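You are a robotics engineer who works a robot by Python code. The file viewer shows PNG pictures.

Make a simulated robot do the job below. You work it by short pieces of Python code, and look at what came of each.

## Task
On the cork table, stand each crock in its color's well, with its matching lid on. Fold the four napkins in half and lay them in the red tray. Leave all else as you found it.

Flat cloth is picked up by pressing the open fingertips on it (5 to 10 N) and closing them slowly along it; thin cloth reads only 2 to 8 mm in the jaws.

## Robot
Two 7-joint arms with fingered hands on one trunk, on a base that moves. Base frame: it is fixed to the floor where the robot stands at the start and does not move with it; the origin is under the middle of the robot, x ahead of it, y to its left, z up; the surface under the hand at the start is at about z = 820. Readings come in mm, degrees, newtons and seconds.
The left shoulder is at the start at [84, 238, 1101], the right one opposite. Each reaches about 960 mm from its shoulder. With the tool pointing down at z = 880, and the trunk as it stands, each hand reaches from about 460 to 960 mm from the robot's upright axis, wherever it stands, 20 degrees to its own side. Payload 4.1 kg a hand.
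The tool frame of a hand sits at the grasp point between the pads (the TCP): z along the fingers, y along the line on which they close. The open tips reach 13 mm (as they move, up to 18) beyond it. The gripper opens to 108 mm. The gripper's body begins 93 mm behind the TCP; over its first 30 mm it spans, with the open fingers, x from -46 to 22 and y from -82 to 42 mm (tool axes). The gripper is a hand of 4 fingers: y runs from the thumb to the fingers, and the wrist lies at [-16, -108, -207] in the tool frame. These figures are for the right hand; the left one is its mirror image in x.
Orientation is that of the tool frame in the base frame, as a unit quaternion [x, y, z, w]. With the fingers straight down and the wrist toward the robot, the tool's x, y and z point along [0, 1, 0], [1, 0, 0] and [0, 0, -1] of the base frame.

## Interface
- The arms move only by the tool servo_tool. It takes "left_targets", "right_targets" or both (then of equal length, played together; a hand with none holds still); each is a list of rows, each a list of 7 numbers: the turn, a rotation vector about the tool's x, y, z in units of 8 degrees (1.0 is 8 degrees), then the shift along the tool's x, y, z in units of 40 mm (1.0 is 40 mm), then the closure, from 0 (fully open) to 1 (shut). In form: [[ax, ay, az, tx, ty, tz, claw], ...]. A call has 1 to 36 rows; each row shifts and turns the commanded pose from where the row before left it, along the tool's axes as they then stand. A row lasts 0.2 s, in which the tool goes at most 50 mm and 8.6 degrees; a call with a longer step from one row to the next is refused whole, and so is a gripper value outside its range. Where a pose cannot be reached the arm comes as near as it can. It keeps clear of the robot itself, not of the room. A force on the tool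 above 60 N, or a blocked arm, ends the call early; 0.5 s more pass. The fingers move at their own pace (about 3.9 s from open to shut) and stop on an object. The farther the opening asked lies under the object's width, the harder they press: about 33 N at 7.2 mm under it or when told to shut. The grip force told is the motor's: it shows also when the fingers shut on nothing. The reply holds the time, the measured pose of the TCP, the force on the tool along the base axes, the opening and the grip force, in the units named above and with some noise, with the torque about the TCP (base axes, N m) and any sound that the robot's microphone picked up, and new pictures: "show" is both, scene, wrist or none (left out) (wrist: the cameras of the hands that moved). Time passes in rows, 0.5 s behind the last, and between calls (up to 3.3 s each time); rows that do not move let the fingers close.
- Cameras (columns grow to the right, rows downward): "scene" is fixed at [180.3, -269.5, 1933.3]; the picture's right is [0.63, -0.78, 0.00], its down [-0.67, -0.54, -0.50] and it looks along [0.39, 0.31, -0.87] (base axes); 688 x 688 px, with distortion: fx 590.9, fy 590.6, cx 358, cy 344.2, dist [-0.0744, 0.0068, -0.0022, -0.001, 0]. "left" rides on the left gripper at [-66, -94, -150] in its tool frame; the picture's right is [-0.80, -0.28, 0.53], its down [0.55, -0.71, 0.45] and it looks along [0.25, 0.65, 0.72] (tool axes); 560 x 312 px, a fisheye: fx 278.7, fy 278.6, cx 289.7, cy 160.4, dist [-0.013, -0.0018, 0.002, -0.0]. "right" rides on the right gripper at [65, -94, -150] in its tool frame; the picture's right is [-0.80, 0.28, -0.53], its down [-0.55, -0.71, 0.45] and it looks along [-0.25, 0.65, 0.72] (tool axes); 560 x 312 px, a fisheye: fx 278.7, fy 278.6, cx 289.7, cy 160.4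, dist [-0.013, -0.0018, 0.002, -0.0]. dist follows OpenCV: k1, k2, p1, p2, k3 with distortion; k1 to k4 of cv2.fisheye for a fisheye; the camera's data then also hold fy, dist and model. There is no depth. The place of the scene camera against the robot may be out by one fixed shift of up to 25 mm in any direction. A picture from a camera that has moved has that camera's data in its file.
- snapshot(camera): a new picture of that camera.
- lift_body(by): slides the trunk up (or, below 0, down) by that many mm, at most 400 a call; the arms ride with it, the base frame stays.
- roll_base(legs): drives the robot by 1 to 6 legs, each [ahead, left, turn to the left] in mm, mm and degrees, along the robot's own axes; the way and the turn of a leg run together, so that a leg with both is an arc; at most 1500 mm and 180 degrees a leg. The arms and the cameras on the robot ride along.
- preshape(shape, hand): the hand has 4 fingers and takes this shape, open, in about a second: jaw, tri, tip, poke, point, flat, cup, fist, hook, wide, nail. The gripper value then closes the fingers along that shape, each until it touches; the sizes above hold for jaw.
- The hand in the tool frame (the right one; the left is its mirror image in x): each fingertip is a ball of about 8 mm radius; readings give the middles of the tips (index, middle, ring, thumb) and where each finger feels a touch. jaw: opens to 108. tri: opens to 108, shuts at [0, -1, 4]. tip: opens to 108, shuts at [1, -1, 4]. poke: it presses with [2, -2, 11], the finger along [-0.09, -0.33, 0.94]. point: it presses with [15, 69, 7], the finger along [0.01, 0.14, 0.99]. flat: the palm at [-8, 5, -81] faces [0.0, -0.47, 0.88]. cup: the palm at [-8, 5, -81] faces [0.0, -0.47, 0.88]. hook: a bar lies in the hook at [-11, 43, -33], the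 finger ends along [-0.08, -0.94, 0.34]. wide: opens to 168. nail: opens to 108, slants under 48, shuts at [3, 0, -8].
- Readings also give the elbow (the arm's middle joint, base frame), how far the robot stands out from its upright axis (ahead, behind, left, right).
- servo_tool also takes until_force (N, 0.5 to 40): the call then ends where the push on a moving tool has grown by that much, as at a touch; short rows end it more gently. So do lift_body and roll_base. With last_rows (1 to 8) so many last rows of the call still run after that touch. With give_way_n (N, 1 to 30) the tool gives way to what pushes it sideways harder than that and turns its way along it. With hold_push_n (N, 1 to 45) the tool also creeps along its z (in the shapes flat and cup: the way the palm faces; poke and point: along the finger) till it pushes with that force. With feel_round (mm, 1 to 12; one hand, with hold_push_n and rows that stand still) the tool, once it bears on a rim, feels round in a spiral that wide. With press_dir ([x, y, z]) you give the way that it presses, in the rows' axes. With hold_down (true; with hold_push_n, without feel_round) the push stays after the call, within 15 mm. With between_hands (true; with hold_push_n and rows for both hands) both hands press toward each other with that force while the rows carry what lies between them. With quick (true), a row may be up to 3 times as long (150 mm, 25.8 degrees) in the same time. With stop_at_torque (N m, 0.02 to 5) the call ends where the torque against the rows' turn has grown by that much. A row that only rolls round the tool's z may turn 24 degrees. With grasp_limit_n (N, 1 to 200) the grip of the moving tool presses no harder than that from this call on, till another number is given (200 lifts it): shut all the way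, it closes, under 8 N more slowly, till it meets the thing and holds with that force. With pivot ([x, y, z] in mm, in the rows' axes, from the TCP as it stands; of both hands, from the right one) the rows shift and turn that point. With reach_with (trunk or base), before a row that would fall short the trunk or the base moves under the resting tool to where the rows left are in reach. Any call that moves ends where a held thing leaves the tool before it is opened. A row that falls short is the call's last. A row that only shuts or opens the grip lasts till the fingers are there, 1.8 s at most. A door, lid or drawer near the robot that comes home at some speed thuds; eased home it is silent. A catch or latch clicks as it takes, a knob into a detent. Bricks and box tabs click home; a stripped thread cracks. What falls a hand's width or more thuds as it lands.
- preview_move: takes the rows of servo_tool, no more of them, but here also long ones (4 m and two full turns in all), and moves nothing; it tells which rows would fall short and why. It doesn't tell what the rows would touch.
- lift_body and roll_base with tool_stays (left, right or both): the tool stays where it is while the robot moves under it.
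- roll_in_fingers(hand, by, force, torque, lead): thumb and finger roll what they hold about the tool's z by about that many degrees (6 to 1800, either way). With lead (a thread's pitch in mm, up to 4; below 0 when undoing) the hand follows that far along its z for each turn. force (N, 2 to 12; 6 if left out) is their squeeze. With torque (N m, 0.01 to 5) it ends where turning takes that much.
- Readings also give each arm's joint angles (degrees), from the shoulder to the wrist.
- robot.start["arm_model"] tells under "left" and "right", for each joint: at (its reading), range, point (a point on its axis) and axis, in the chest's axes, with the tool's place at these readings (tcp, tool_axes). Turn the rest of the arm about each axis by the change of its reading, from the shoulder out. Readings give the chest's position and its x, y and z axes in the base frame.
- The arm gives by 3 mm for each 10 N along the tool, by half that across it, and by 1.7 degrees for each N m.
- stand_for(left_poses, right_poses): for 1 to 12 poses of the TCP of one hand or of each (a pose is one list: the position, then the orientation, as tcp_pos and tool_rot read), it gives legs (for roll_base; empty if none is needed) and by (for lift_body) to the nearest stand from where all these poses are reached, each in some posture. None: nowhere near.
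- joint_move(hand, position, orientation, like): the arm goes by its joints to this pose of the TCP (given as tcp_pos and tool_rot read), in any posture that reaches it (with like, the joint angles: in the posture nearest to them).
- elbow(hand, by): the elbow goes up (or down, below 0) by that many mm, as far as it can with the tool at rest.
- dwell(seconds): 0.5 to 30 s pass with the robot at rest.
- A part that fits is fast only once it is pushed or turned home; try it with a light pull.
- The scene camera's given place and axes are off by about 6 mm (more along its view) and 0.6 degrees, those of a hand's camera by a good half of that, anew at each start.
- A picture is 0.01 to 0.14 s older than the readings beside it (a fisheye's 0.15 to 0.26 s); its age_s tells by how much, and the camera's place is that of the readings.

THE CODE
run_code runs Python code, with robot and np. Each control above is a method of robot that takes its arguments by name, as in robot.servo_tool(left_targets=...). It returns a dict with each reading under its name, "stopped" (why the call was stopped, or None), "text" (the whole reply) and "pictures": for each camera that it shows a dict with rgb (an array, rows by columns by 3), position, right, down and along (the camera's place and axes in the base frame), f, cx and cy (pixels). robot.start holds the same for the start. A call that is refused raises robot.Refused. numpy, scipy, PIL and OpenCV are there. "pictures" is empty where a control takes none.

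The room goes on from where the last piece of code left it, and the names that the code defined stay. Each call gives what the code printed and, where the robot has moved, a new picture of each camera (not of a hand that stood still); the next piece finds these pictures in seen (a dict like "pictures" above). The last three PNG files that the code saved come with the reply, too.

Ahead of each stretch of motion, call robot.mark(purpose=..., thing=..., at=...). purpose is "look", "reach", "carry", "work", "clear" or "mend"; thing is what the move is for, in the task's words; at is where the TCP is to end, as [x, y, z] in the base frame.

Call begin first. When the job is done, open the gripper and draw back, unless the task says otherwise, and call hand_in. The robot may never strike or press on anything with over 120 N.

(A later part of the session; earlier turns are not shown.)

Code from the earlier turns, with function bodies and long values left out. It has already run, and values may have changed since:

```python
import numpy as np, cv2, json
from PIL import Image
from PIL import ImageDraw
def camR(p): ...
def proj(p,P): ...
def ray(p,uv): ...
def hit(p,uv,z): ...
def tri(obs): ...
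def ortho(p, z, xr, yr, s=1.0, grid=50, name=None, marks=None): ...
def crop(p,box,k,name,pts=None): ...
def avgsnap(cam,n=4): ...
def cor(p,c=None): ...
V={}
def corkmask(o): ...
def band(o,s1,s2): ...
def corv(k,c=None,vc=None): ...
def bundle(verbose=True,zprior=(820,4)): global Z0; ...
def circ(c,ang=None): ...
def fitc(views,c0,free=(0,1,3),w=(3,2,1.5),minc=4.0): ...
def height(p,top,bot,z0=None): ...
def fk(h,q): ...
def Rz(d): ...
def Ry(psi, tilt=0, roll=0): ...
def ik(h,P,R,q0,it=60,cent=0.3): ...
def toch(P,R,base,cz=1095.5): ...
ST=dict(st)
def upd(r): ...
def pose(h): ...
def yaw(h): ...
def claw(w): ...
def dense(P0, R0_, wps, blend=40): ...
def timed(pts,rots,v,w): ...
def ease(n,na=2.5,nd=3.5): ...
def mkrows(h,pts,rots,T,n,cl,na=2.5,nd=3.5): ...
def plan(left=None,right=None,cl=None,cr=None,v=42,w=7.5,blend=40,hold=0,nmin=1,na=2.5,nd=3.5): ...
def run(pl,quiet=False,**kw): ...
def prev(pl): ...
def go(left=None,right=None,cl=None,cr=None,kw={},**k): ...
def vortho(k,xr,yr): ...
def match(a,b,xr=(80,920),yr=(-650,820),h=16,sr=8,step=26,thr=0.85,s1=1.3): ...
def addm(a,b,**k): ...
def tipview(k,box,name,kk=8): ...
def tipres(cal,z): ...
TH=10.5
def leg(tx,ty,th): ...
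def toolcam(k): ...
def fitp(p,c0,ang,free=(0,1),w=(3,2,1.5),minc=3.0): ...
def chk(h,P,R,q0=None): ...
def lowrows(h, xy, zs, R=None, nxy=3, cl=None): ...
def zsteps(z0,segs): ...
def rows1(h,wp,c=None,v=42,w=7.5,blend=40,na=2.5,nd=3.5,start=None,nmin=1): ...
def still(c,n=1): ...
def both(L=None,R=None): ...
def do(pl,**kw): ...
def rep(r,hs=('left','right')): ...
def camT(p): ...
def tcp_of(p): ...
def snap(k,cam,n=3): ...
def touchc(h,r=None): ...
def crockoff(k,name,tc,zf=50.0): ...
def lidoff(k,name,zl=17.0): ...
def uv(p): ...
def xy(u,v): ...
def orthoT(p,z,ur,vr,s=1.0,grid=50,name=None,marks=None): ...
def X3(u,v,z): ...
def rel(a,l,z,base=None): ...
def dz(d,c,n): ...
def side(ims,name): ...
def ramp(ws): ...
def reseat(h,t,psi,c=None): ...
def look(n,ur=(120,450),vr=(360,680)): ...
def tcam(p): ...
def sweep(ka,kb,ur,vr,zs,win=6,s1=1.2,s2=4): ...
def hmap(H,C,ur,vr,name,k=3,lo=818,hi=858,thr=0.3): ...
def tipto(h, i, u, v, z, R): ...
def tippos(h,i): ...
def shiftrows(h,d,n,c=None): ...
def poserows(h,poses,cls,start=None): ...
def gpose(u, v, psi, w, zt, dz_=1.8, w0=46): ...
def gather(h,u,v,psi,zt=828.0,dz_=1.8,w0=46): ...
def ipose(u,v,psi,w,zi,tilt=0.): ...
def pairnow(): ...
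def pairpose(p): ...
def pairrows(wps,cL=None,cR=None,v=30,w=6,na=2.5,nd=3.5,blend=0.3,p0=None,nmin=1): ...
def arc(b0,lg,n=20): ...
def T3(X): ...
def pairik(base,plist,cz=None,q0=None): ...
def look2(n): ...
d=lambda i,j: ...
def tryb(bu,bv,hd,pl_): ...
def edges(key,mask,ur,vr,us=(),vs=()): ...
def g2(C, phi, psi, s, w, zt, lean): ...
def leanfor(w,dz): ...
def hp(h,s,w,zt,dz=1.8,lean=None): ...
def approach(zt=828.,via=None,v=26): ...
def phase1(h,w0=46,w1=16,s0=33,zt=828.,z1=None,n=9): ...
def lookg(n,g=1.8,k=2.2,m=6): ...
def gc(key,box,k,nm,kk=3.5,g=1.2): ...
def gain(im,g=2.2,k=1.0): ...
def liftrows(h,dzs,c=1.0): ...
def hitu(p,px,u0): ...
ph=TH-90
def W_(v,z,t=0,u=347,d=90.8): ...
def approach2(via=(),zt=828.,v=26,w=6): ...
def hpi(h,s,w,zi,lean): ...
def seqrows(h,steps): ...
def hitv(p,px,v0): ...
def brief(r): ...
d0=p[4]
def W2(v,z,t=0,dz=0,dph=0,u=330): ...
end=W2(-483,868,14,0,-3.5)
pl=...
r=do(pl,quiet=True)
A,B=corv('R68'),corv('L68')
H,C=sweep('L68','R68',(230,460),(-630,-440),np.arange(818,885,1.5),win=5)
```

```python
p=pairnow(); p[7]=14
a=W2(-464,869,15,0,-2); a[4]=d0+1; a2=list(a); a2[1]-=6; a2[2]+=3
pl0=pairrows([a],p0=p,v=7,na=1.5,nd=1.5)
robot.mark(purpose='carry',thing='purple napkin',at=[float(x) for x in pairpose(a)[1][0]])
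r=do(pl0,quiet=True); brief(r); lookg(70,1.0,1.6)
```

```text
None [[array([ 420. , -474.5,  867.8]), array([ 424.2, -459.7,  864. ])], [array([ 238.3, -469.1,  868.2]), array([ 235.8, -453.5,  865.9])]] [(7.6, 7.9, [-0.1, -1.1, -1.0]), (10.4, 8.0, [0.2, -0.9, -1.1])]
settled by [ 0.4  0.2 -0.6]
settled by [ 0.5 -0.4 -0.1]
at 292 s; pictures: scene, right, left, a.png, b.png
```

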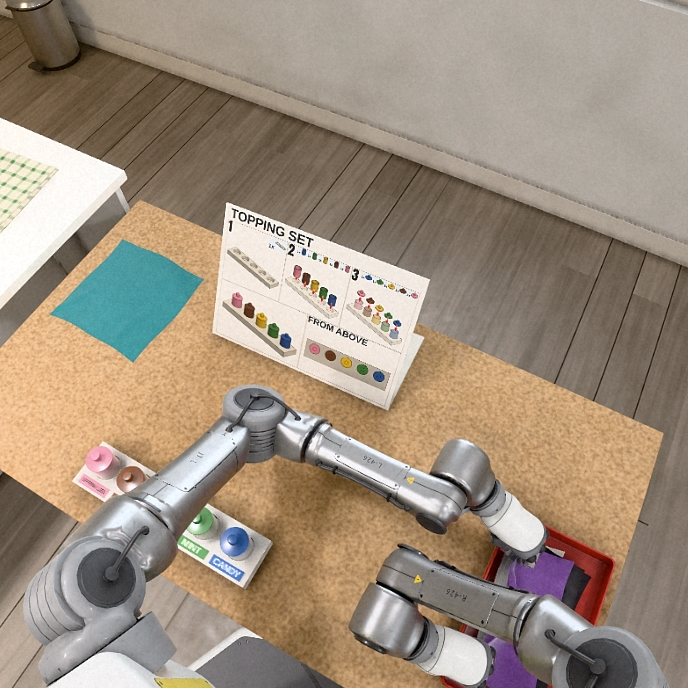

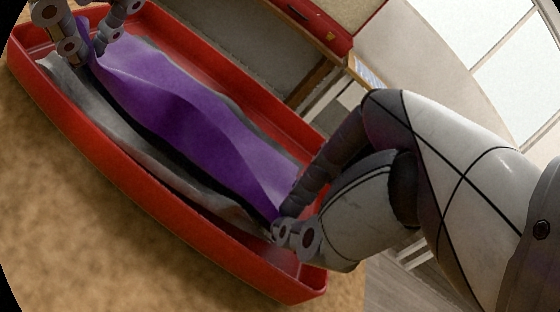

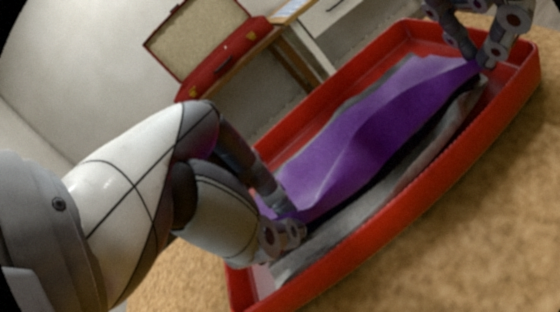

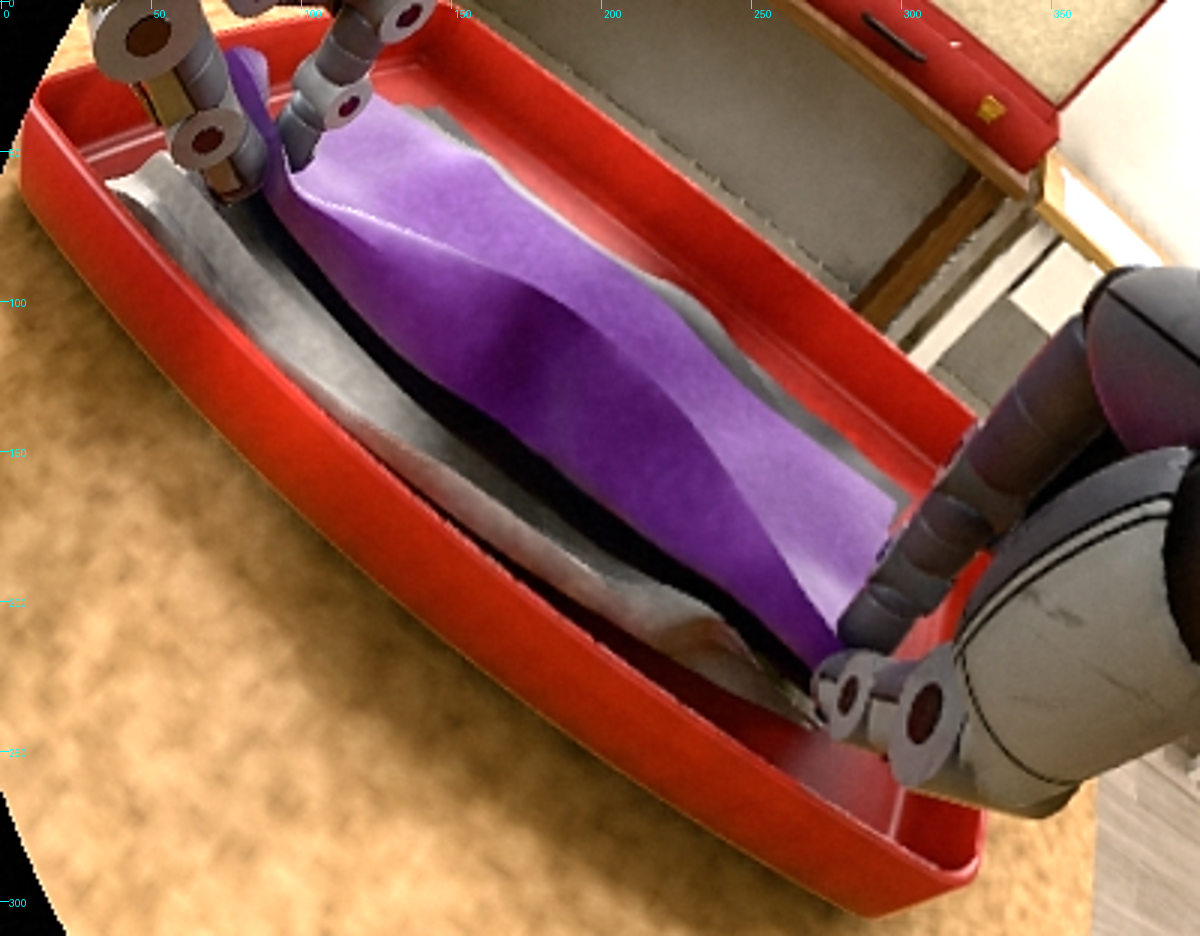

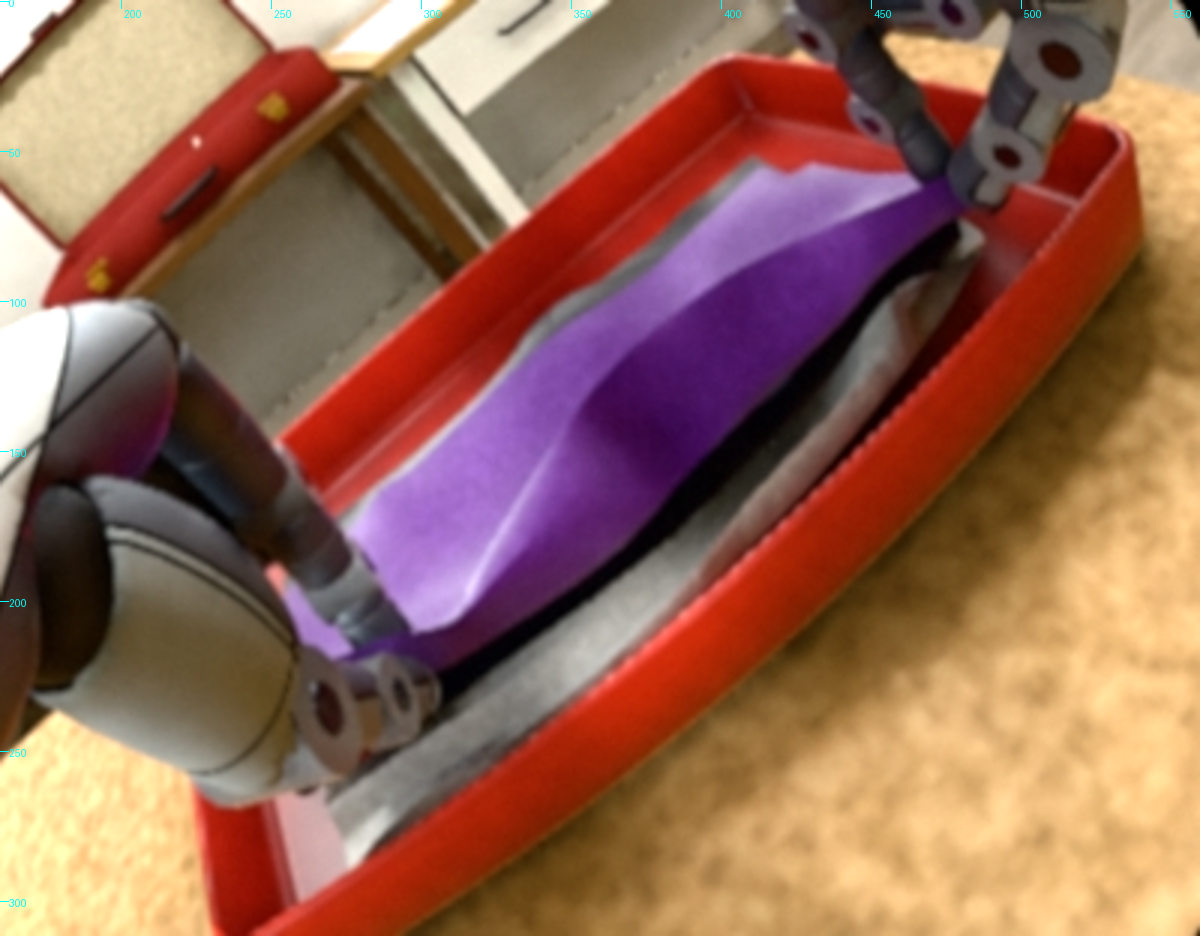

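```python
p=pairnow(); p[7]=15; a2=p.copy(); a2[1]-=6; a2[2]+=3
pl1=pairrows([a2],cL=claw(24),cR=claw(24),p0=p,nmin=4,na=1,nd=1)
b=a2.copy(); b[1]+=14; b[2]+=28
c=[340,-440,955,TH-88,91,-8,8,4,0]
pl2=pairrows([b,c],cL=lambda i,n:claw(24 if i<3 else 46),cR=lambda i,n:claw(24 if i<3 else 46),p0=a2,v=16)
pl={k:pl1[k]+pl2[k] for k in pl1}
robot.mark(purpose='clear',thing='purple napkin',at=[float(x) for x in pairpose(c)[1][0]])
r=do(pl,quiet=True); brief(r); lookg(71,1.0,1.6); snap('S71','scene',4)
side([gain(orthoT(corv(k),845,(170,520),(-650,-410),2.2),1.0,1.5) for k in ('L71','R71','S71')],'c.png')
```

```text
None [[array([ 426.6, -467.3,  951.1]), array([ 436.4, -405.8,  949.8])], [array([ 253.7, -474.6,  951.9]), array([ 240.9, -413. ,  950.3])]] [(42.2, 0.0, [0.9, -0.4, -1.4]), (46.0, 0.1, [-0.4, -1.4, -0.6])]
settled by [ 0.6  0.  -0. ]
at 295 s; pictures: scene, right, left, a.png, b.png, c.png
```

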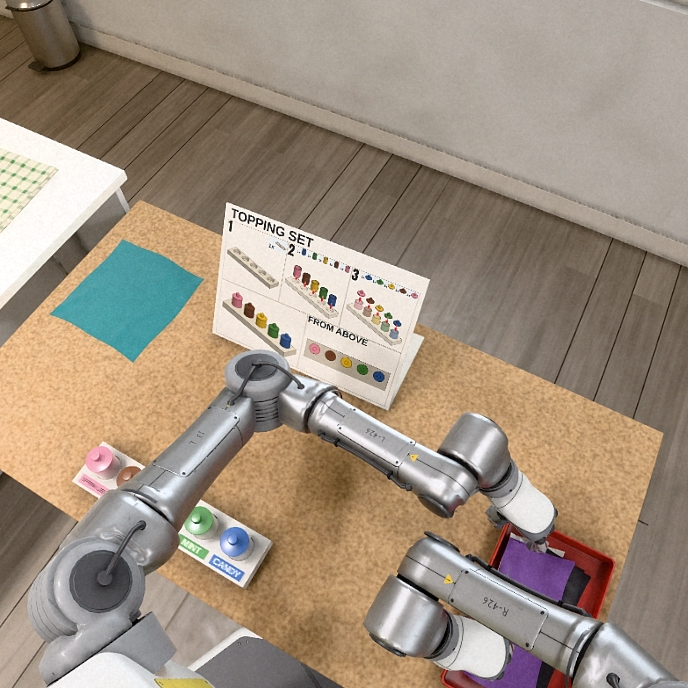

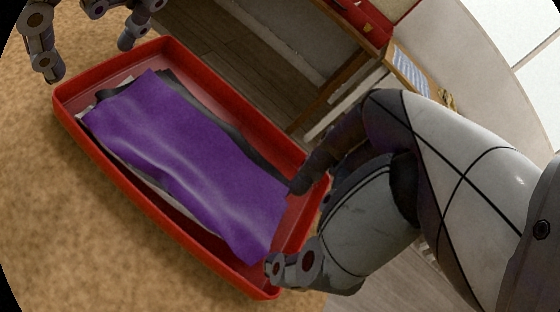

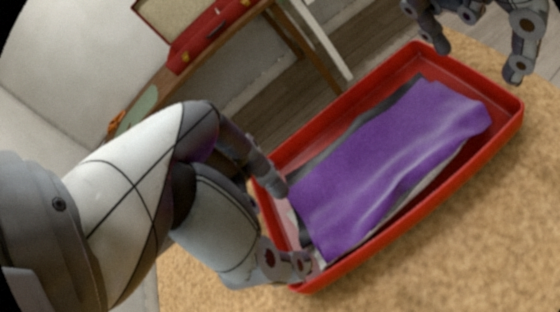

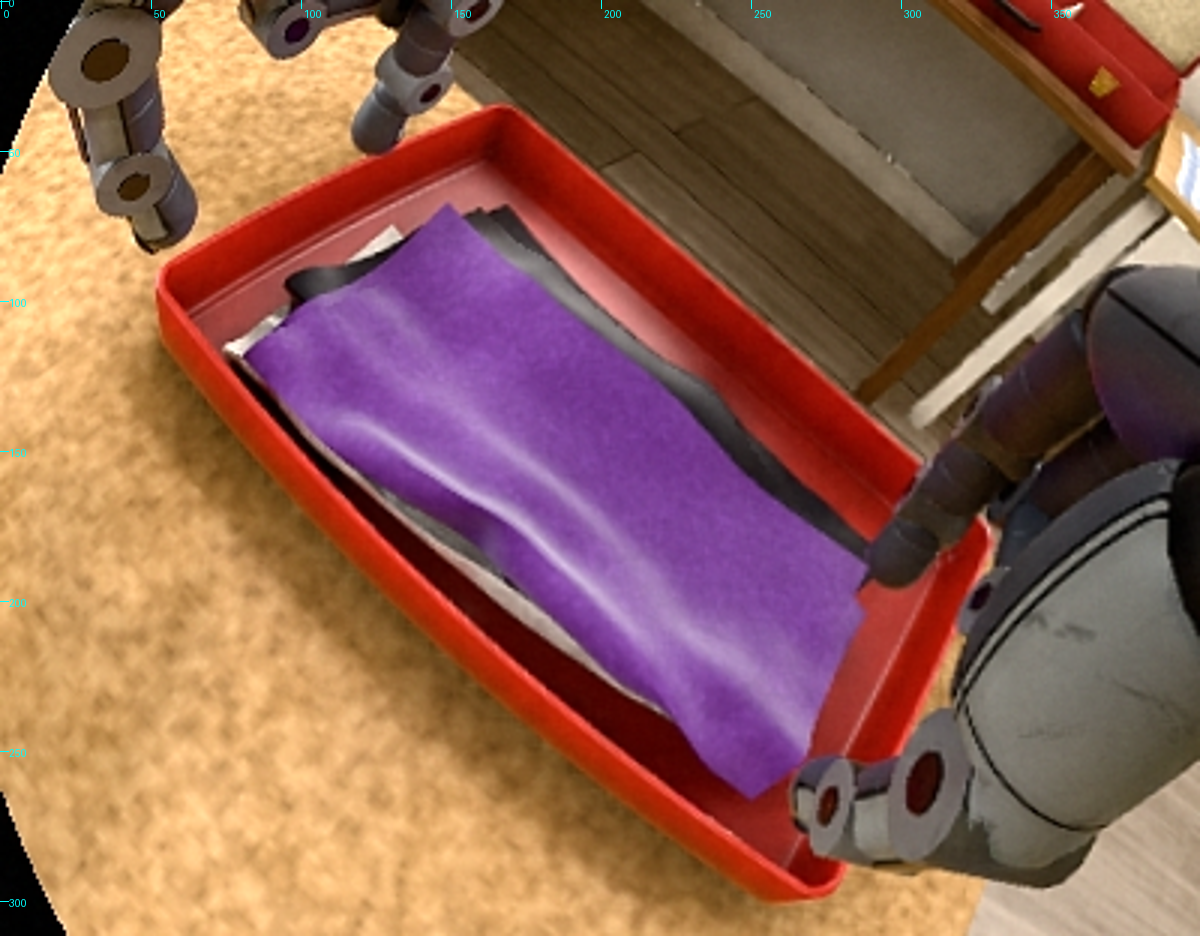

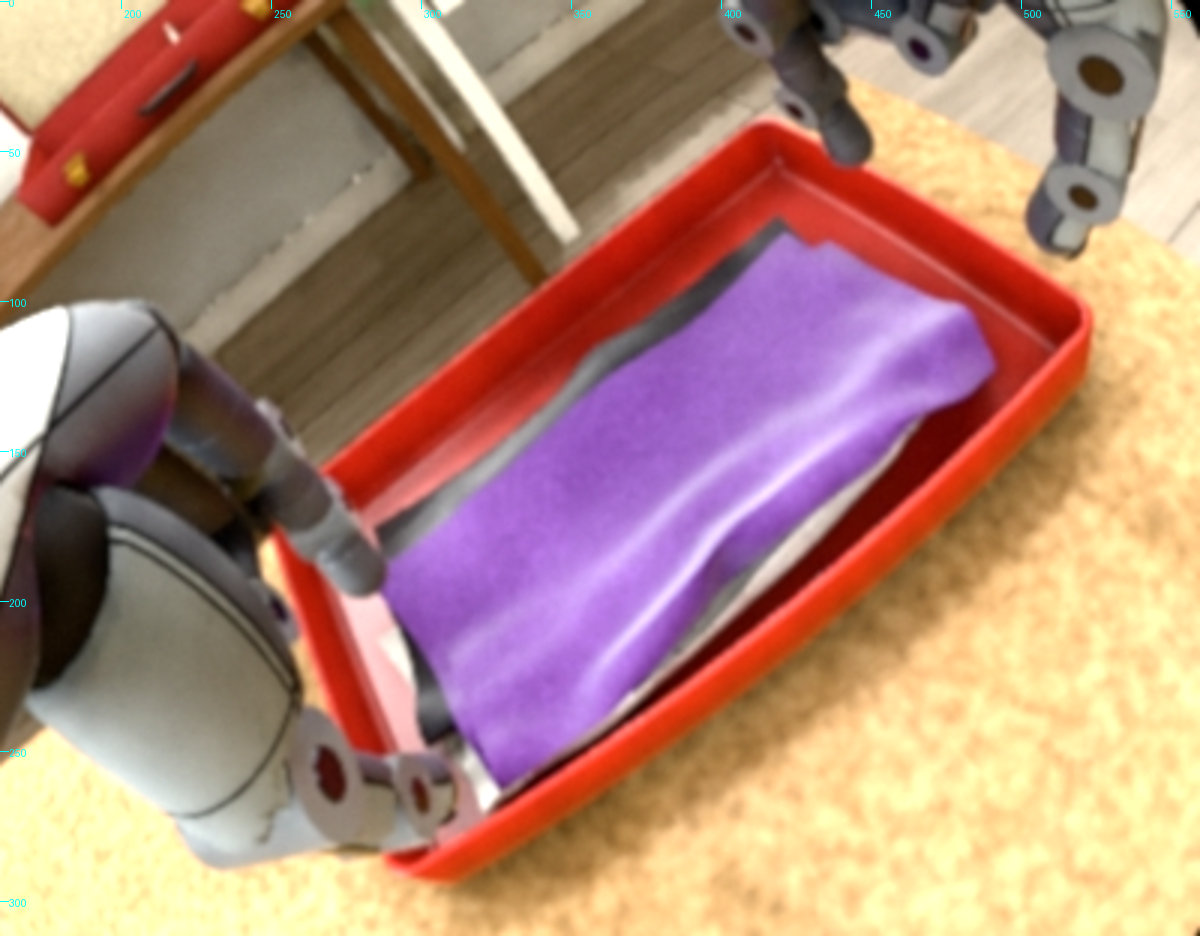

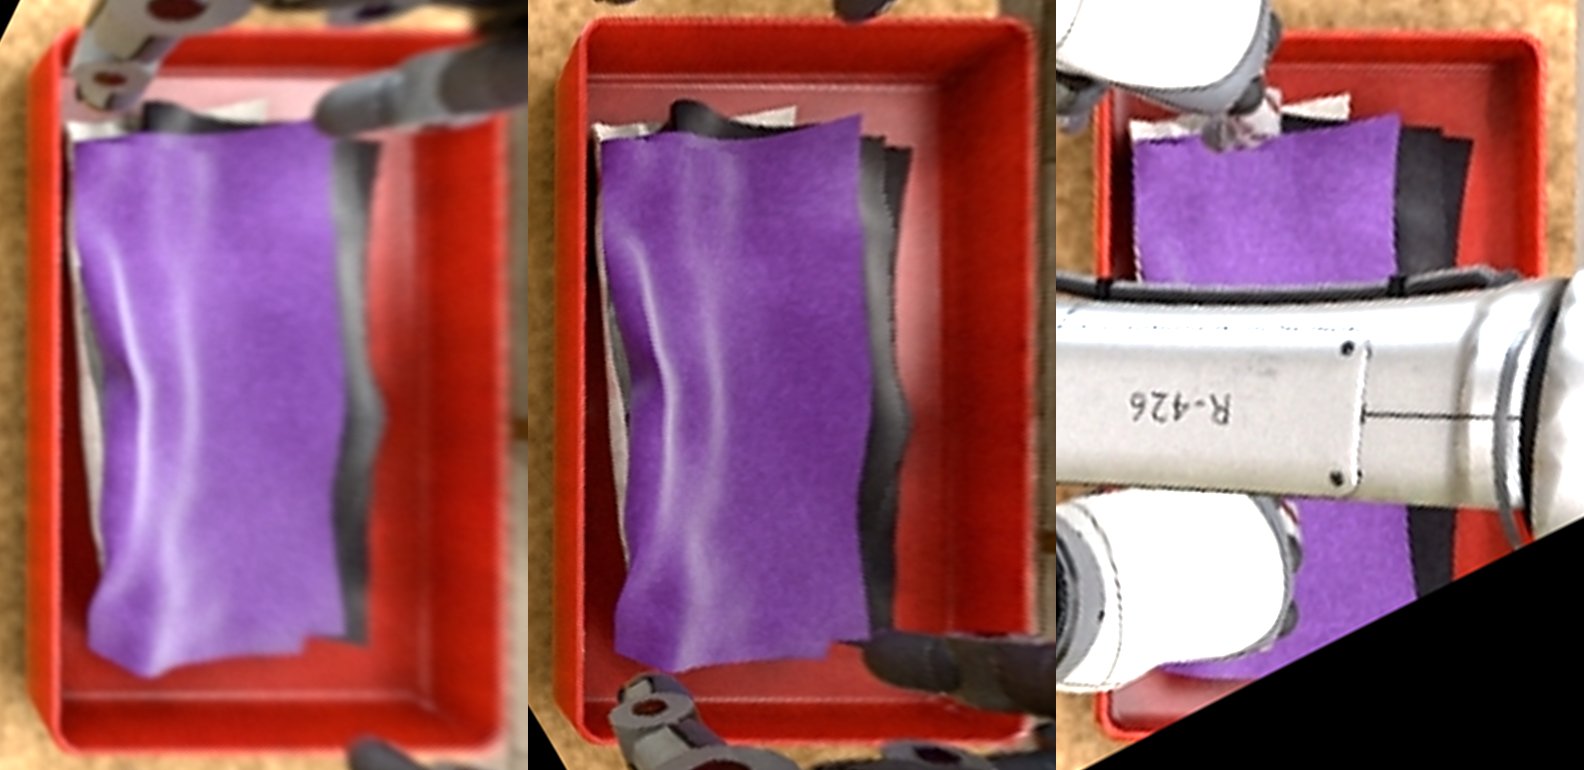

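```python
teal=[550,515,835,TH-1.5,89.5,-8,8,-2,0]
for b in [(-160,340,2),(-130,345,5)]:
    tryb(*b,[[450,400,950,TH-35,90,-8,8,0,0],[540,505,890,TH-3,90,-8,8,0,0],teal,[545,512,960,TH-1.5,90,-8,8,0,0],[450,490,1020,TH,90,-8,8,0,0]])
lg=leg(*xy(-150,342),TH+3); print(lg); b0=ST['robot x, y, heading']
for b in arc(b0,lg,6):
    f=lambda P: uv(np.r_[np.array(b[:2])+Rz(b[2]-b0[2])[:2,:2]@(np.array(P)[:2]-np.array(b0[:2])),0]).round()
    print(uv(np.r_[b[:2],0]).round(),round(b[2]-TH),f(pose('left')[0]),f(pose('right')[0]),f(ST['left_elbow']),ST['left_elbow'][2],f(ST['right_elbow']))
print([k for k in V if k[0]=='L'])
side([orthoT(corv(k),910,(-200,900),(600,1200),0.7) for k in ('S4','L47','R47','L45')],'a.png')
```

```text
base -160 340 2
 l [ 54  47 -54 107  59 -62  22] e0 m37 elb [ 198  805 1110] r [ 104   30 -105  103 -111   78  -53] e0 m37 elb [ 305   93 1353]
 l [ 47  50 -54  99  41 -62  46] e0 m45 elb [ 163  829 1084] r [  93   22 -101   70 -116   52 -100] e0 m45 elb [ 319  123 1263]
 l [ 46  47 -57  92  40 -57  45] e0 m52 elb [ 164  816 1066] r [  87   17 -101   59 -115   48 -107] e0 m40 elb [ 316  143 1215]
 l [ 55  56 -56 104  48 -65  49] e0 m40 elb [ 174  845 1140] r [  97   25  -97   71 -110   55 -106] e0 m48 elb [ 316  114 1300]
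 l [ 59  67 -60 126  50 -72  66] e0 m18 elb [ 142  886 1200] r [ 104   35  -95   95 -112   63  -94] e0 m49 elb [ 300   69 1363]
base -130 345 5
 l [ 55  45 -56 111  57 -64  25] e0 m33 elb [ 212  816 1106] r [ 105   33 -107  110 -111   80  -45] e0 m34 elb [ 344  104 1362]
 l [ 48  49 -56 103  39 -63  48] e0 m41 elb [ 173  842 1080] r [  93   28 -101   81 -121   56  -91] e0 m43 elb [ 360  117 1275]
 l [ 46  46 -59  96  38 -59  48] e0 m48 elb [ 174  830 1063] r [  88   24 -102   72 -120   51  -96] e0 m44 elb [ 361  135 1230]
 l [ 56  54 -59 108  47 -66  53] e0 m36 elb [ 185  859 1141] r [  97   31  -98   82 -114   58  -98] e0 m49 elb [ 356  106 1313]
 l [ 61  65 -63 130  48 -73  69] e0 m14 elb [ 157  896 1203] r [ 104   39  -95  104 -114   66  -88] e0 m40 elb [ 338   69 1370]
[-126.5916853098756, 517.9715760229328, 27.9]
[-124. -185.] -25 [ 431. -437.] [ 249. -443.] [407.  18.] 1088.0 [ 195. -582.]
[-111.  -98.] -20 [ 463. -303.] [ 282. -324.] [403. 148.] 1088.0 [ 240. -467.]
[-104.   -9.] -16 [ 484. -167.] [ 306. -203.] [387. 278.] 1088.0 [ 275. -349.]
[-105.   80.] -11 [495. -30.] [320. -80.] [362. 405.] 1088.0 [ 301. -228.]
[-113.  168.] -6 [494. 107.] [323.  43.] [326. 531.] 1088.0 [ 317. -106.]
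[-128.  256.] -2 [481. 244.] [317. 167.] [280. 653.] 1088.0 [322.  17.]
[-150.  342.] 3 [458. 380.] [301. 289.] [224. 770.] 1088.0 [318. 141.]
['L0', 'L1', 'L2', 'L3', 'L6', 'L7', 'L8', 'L9', 'L12', 'L17', 'L20', 'L21', 'L22', 'L23', 'L24', 'L25', 'L26', 'L27', 'L28', 'L29', 'L30', 'L31', 'L32', 'L33', 'L34', 'L35', 'L36', 'L37', 'L38', 'L39', 'L40', 'L41', 'L42', 'L43', 'L44', 'L45', 'L46', 'L47', 'L48', 'L49', 'L50', 'L51', 'L52', 'L53', 'L54', 'L55', 'L56', 'L57', 'L58', 'L59', 'L60', 'L61', 'L62', 'L63', 'L64', 'L65', 'L66', 'L67', 'L68', 'L69', 'L70', 'L71']
at 295 s; pictures: a.png
```

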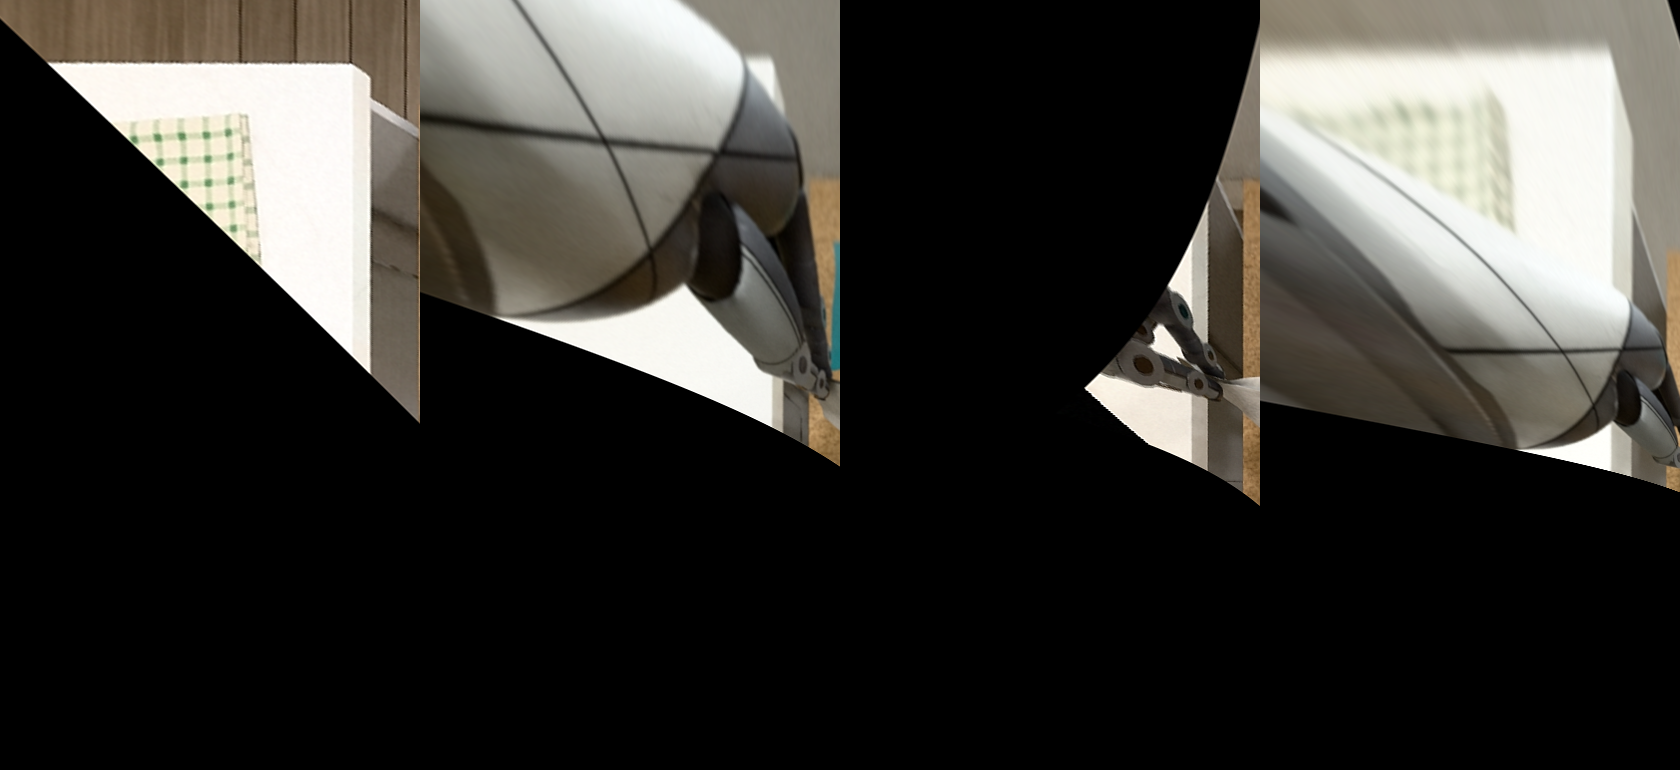

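```python
res=[]
for k in V:
    try:
        p_=corv(k); X=X3(170,810,960); c=(X-p_['position'])@camR(p_).T; q=proj(p_,X); h_,w_=p_['rgb'].shape[:2]
        if c[2]>0 and -40<q[0]<w_+40 and -40<q[1]<h_+40: res.append((k,q.round(),int(np.linalg.norm(c))))
    except Exception as e: pass
print(res)
ims=[]
for k,q,d_ in sorted(res,key=lambda x:-min(x[1][0],x[1][1],312-x[1][1]))[:6]:
    I=Image.fromarray(V[k]['rgb']).copy(); D=ImageDraw.Draw(I)
    for pt in [X3(170,810,910),X3(170,810,1000),X3(50,810,910),X3(300,810,910),X3(170,700,910),X3(170,920,910)]:
        x,y=proj(corv(k),pt); D.ellipse([x-2,y-2,x+2,y+2],outline=(255,0,0))
    D.text((400,5),k,fill=(255,255,0)); ims.append(np.array(I))
if ims:
    while len(ims)%2: ims.append(ims[-1])
    Image.fromarray(np.vstack([np.hstack(ims[i:i+2]) for i in range(0,len(ims),2)])).save('a.png')
```

```text
[]
at 295 s; pictures: none, as the robot has not moved
```

```python
for b in [(-115,240,0),(-110,215,3),(-110,260,-5)]:
    tryb(*b,[[470,380,950,TH-35,90,-8,8,0,0],[540,505,890,TH-3,90,-8,8,0,0],teal,[545,512,960,TH-1.5,90,-8,8,0,0],[470,440,1020,TH-10,90,-8,8,0,0]])
side([orthoT(corv(k),910,(50,600),(600,1000),1.2) for k in ('L47','R47','S4')],'a.png')
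```

```text
base -115 240 0
 l [ 46  60 -47 114  64 -60  16] e0 m30 elb [ 195  763 1122] r [ 109   16 -105   94 -105   78  -51] e0 m37 elb [ 335   76 1356]
 l [ 34  64 -45 107  46 -56  40] e0 m37 elb [ 139  792 1101] r [  96    7 -100   62 -113   56  -96] e0 m30 elb [ 342  111 1256]
 l [ 34  60 -48  99  45 -53  39] e0 m45 elb [ 145  779 1079] r [  90    2 -100   50 -113   52 -104] e0 m25 elb [ 334  128 1203]
 l [ 41  70 -45 110  53 -60  42] e0 m34 elb [ 146  805 1152] r [ 101   10  -97   63 -108   59 -102] e0 m33 elb [ 341  103 1296]
 l [ 46  75 -46 127  58 -65  47] e0 m17 elb [ 142  814 1191] r [ 110   22  -97   91 -107   69  -79] e0 m45 elb [ 332   45 1381]
base -110 215 3
 l [ 47  58 -48 112  67 -60  12] e0 m32 elb [ 182  747 1123] r [ 109   16 -105   93 -103   79  -49] e0 m36 elb [ 347   77 1356]
 l [ 37  62 -46 104  49 -56  36] e0 m40 elb [ 129  772 1101] r [  96    7 -100   61 -113   58  -94] e0 m30 elb [ 354  107 1256]
 l [ 36  58 -49  97  47 -52  34] e0 m47 elb [ 136  758 1079] r [  90    2 -100   50 -113   53 -102] e0 m25 elb [ 345  124 1204]
 l [ 43  68 -46 108  55 -59  38] e0 m36 elb [ 135  785 1149] r [ 101   10  -97   63 -108   60 -100] e0 m33 elb [ 353   99 1297]
 l [ 47  73 -47 124  60 -64  43] e0 m20 elb [ 127  797 1189] r [ 111   22  -98   91 -107   71  -77] e0 m44 elb [ 346   45 1382]
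base -110 260 -5
 l [ 40  64 -44 119  62 -59  21] e0 m25 elb [ 213  782 1125] r [ 110   14 -104   93 -105   77  -53] e0 m37 elb [ 322   75 1356]
 l [ 27  69 -40 112  44 -56  45] e0 m32 elb [ 152  814 1109] r [  97    4 -100   60 -113   55  -99] e0 m27 elb [ 329  114 1254]
 l [ 27  65 -44 105  42 -53  44] e0 m39 elb [ 158  801 1085] r [  90   -2  -99   48 -113   51 -107] e0 m21 elb [ 320  132 1200]
 l [ 33  75 -40 116  51 -60  47] e0 m28 elb [ 158  826 1161] r [ 102    7  -96   61 -107   57 -105] e0 m30 elb [ 328  107 1295]
 l [ 38  79 -40 131  56 -65  51] e0 m13 elb [ 159  831 1196] r [ 111   19  -97   90 -107   68  -82] e0 m42 elb [ 317   46 1381]
at 295 s; pictures: a.png
```

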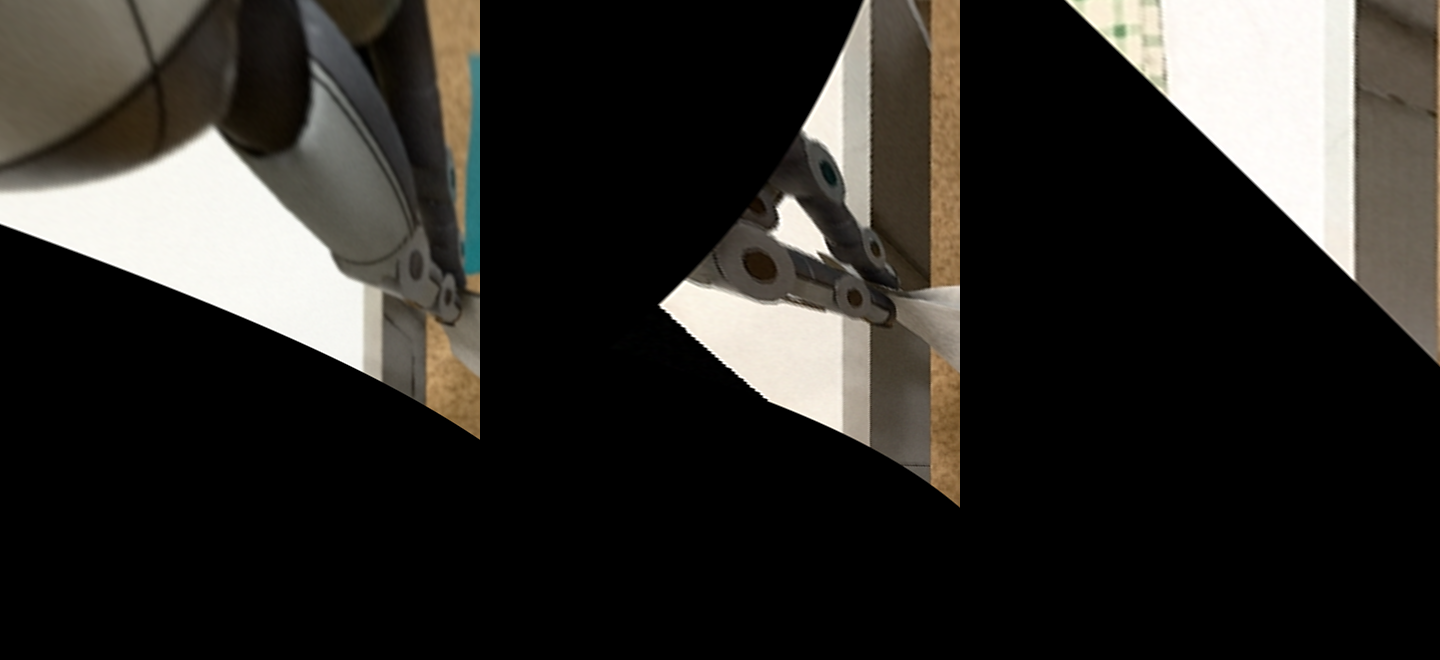

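```python
lg=leg(*xy(-114,205),TH+5); print(lg); b0=ST['robot x, y, heading']
for b in arc(b0,lg,4):
    f=lambda P: uv(np.r_[np.array(b[:2])+Rz(b[2]-b0[2])[:2,:2]@(np.array(P)[:2]-np.array(b0[:2])),0]).round()
    print(uv(np.r_[b[:2],0]).round(),round(b[2]-TH),f(pose('left')[0]),f(pose('right')[0]),f(ST['left_elbow']))
robot.mark(purpose='reach',thing='teal napkin',at=[float(x) for x in X3(545,426,833)])
r=upd(robot.roll_base(legs=[lg])); print(r['stopped'],ST['robot x, y, heading'],uv(np.r_[ST['robot x, y, heading'][:2],0]),pairnow().round(1))
snap('R72','right',2); snap('L72','left',2); snap('S72','scene',10)
side([gain(orthoT(corv('S72'),845,(170,520),(-650,-410),2.6),1.0,1.3)],'a.png')
```

```text
[-57.898963586903456, 390.6777015172899, 29.9]
[-124. -185.] -25 [ 431. -437.] [ 249. -443.] [407.  18.]
[-103.  -89.] -17 [ 481. -266.] [ 301. -296.] [398. 182.]
[-94.   9.] -10 [508. -91.] [ 334. -144.] [367. 343.]
[-97. 108.] -2 [512.  87.] [346.  12.] [316. 499.]
[-114.  205.] 5 [493. 264.] [338. 168.] [245. 646.]
None [-154.3, 191.2, 17.0] [-116.87279976  216.11727991] [415.9 236.2 955.  -46.1  90.6  -8.1   7.6   0.   -0.2]
settled by [ 0.4  0.2 -0.2]
at 298 s; pictures: scene, right, left, a.png
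```

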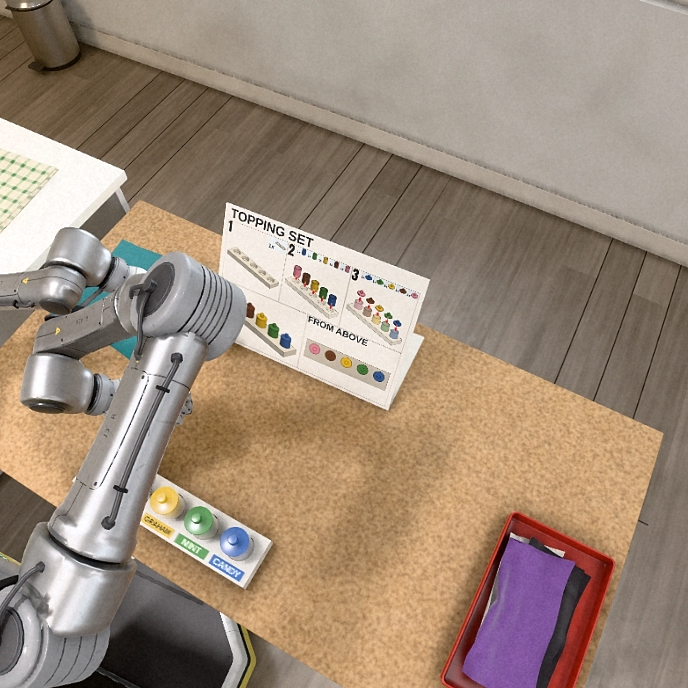

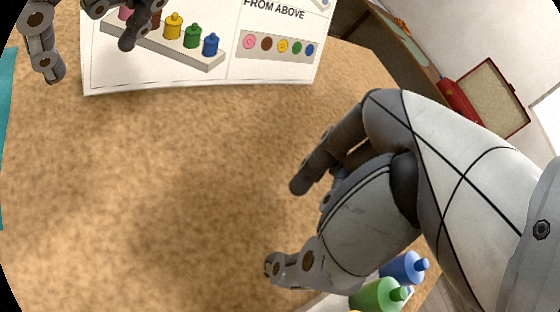

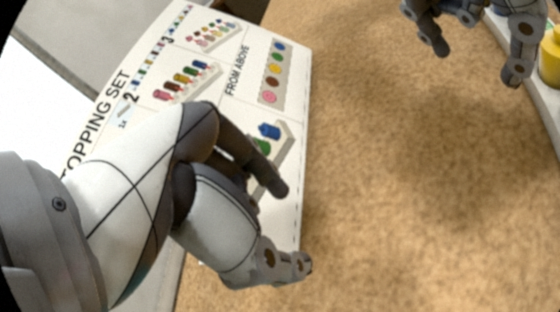

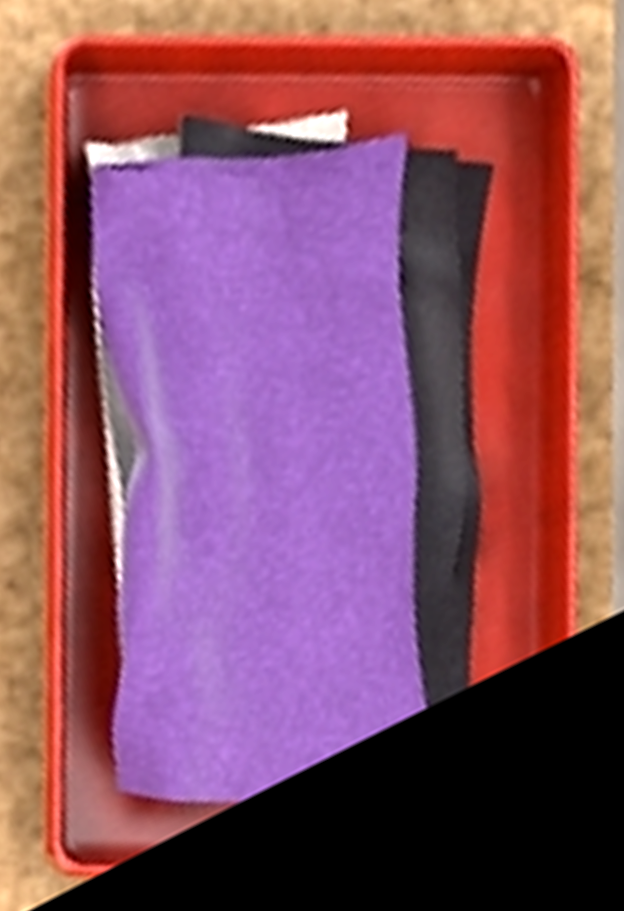

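```python
NAP=dict(C={'left':(558,600),'right':(553.7,421)},phi=TH-1.4); S0=20; LN=3.8
PL,PR=hpi('left',S0,40,838,LN)[0],hpi('right',S0,40,838,LN)[0]; C=(PL+PR)/2; d=PL-PR
hov=[*uv(C),C[2],NAP['phi'],np.hypot(*d[:2])/2,-8,8,-LN,0]; top=list(hov); top[2]+=45
pl=pairrows([[470,410,950,TH-25,90,-8,8,0,0],top,hov],cL=claw(40),cR=claw(40),v=34,w=6,nd=3,blend=0.45)
CMD=dict(zip(('left','right'),pairpose(hov)))
for h in ('left','right'): pl[h+'_targets']+=seqrows(h,[(S0,40,z,LN) for z in (832,828.5,826,825)])+still(claw(40),2)
print(len(pl['left_targets']))
r=do(pl,quiet=True); brief(r); print(ST['left_mean force'],ST['right_mean force'],T3(np.array(ST['left_elbow'])),ST['left_joint angles'],ST['right_joint angles'])
```

```text
21
None [[array([577.4, 598.8, 829.7]), array([523.7, 609.6, 832.7])], [array([574.5, 420.3, 830.1]), array([519.5, 412.7, 834.2])]] [(38.4, 0.0, [-0.2, 1.6, 6.8]), (39.7, 0.1, [0.7, 0.8, 8.6])]
[-0.07, 1.54, 6.79] [1.02, 1.24, 7.98] [ 132.1  745.4 1056. ] [38.2, 51.4, -45.7, 94.4, 46.3, -58.1, 29.9] [91.5, 8.9, -104.0, 57.1, -111.0, 52.2, -97.7]
at 303 s; pictures: scene, right, left
```

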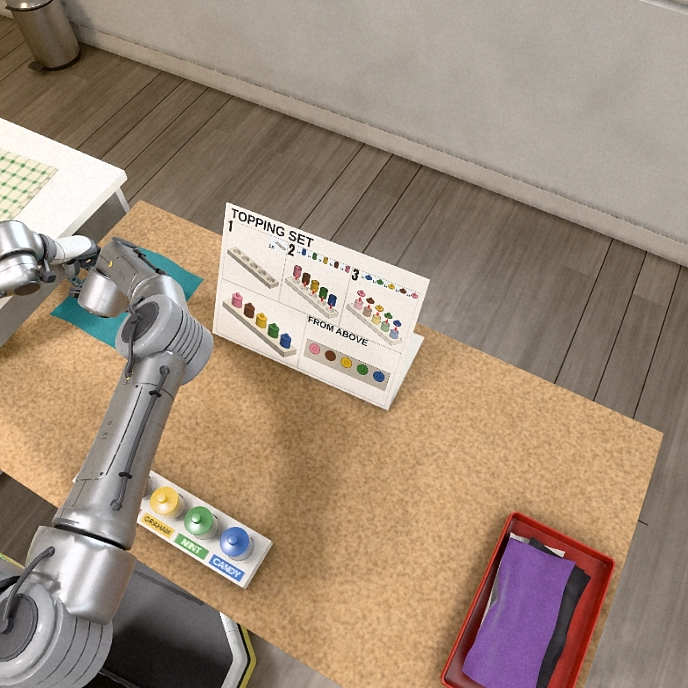

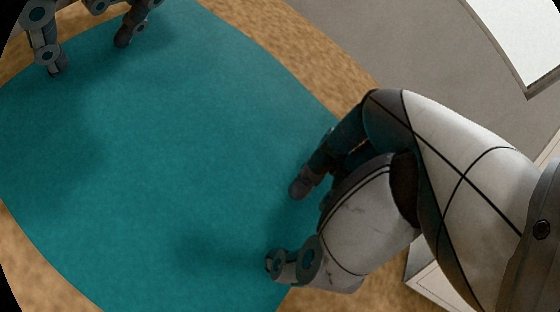

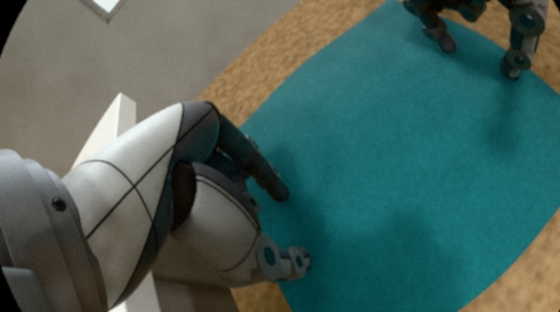

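```python
n=6; e=ease(n,1.5,2); ss=S0-23*e[1:]/e[-1]; lns=[4.6,5.4,5.8,5.8,5.8,5.8]
pl=both(seqrows('left',[(s,40,825.0,l) for s,l in zip(ss,lns)]),seqrows('right',[(s,40,825.2,l-0.8) for s,l in zip(ss,lns)]))
robot.mark(purpose='work',thing='teal napkin',at=[float(x) for x in CMD['right'][0]])
r=do(pl,quiet=True); brief(r); lookg(73,1.0,1.8)
side([gain(orthoT(corv(k),821.5,(400,710),(360,670),1.8),1,1.7) for k in ('L73','R73')],'c.png')
```

```text
None [[array([555.2, 599.1, 829.2]), array([502.5, 609.4, 834.4])], [array([548.2, 422.3, 830. ]), array([497.7, 412.6, 834.4])]] [(39.1, 0.1, [2.7, -0.4, 3.8]), (42.0, 0.1, [2.9, 0.4, 4.2])]
settled by [-0.2  0.1  0.4]
settled by [-0.4  0.2  0. ]
at 305 s; pictures: scene, right, left, a.png, b.png, c.png
```

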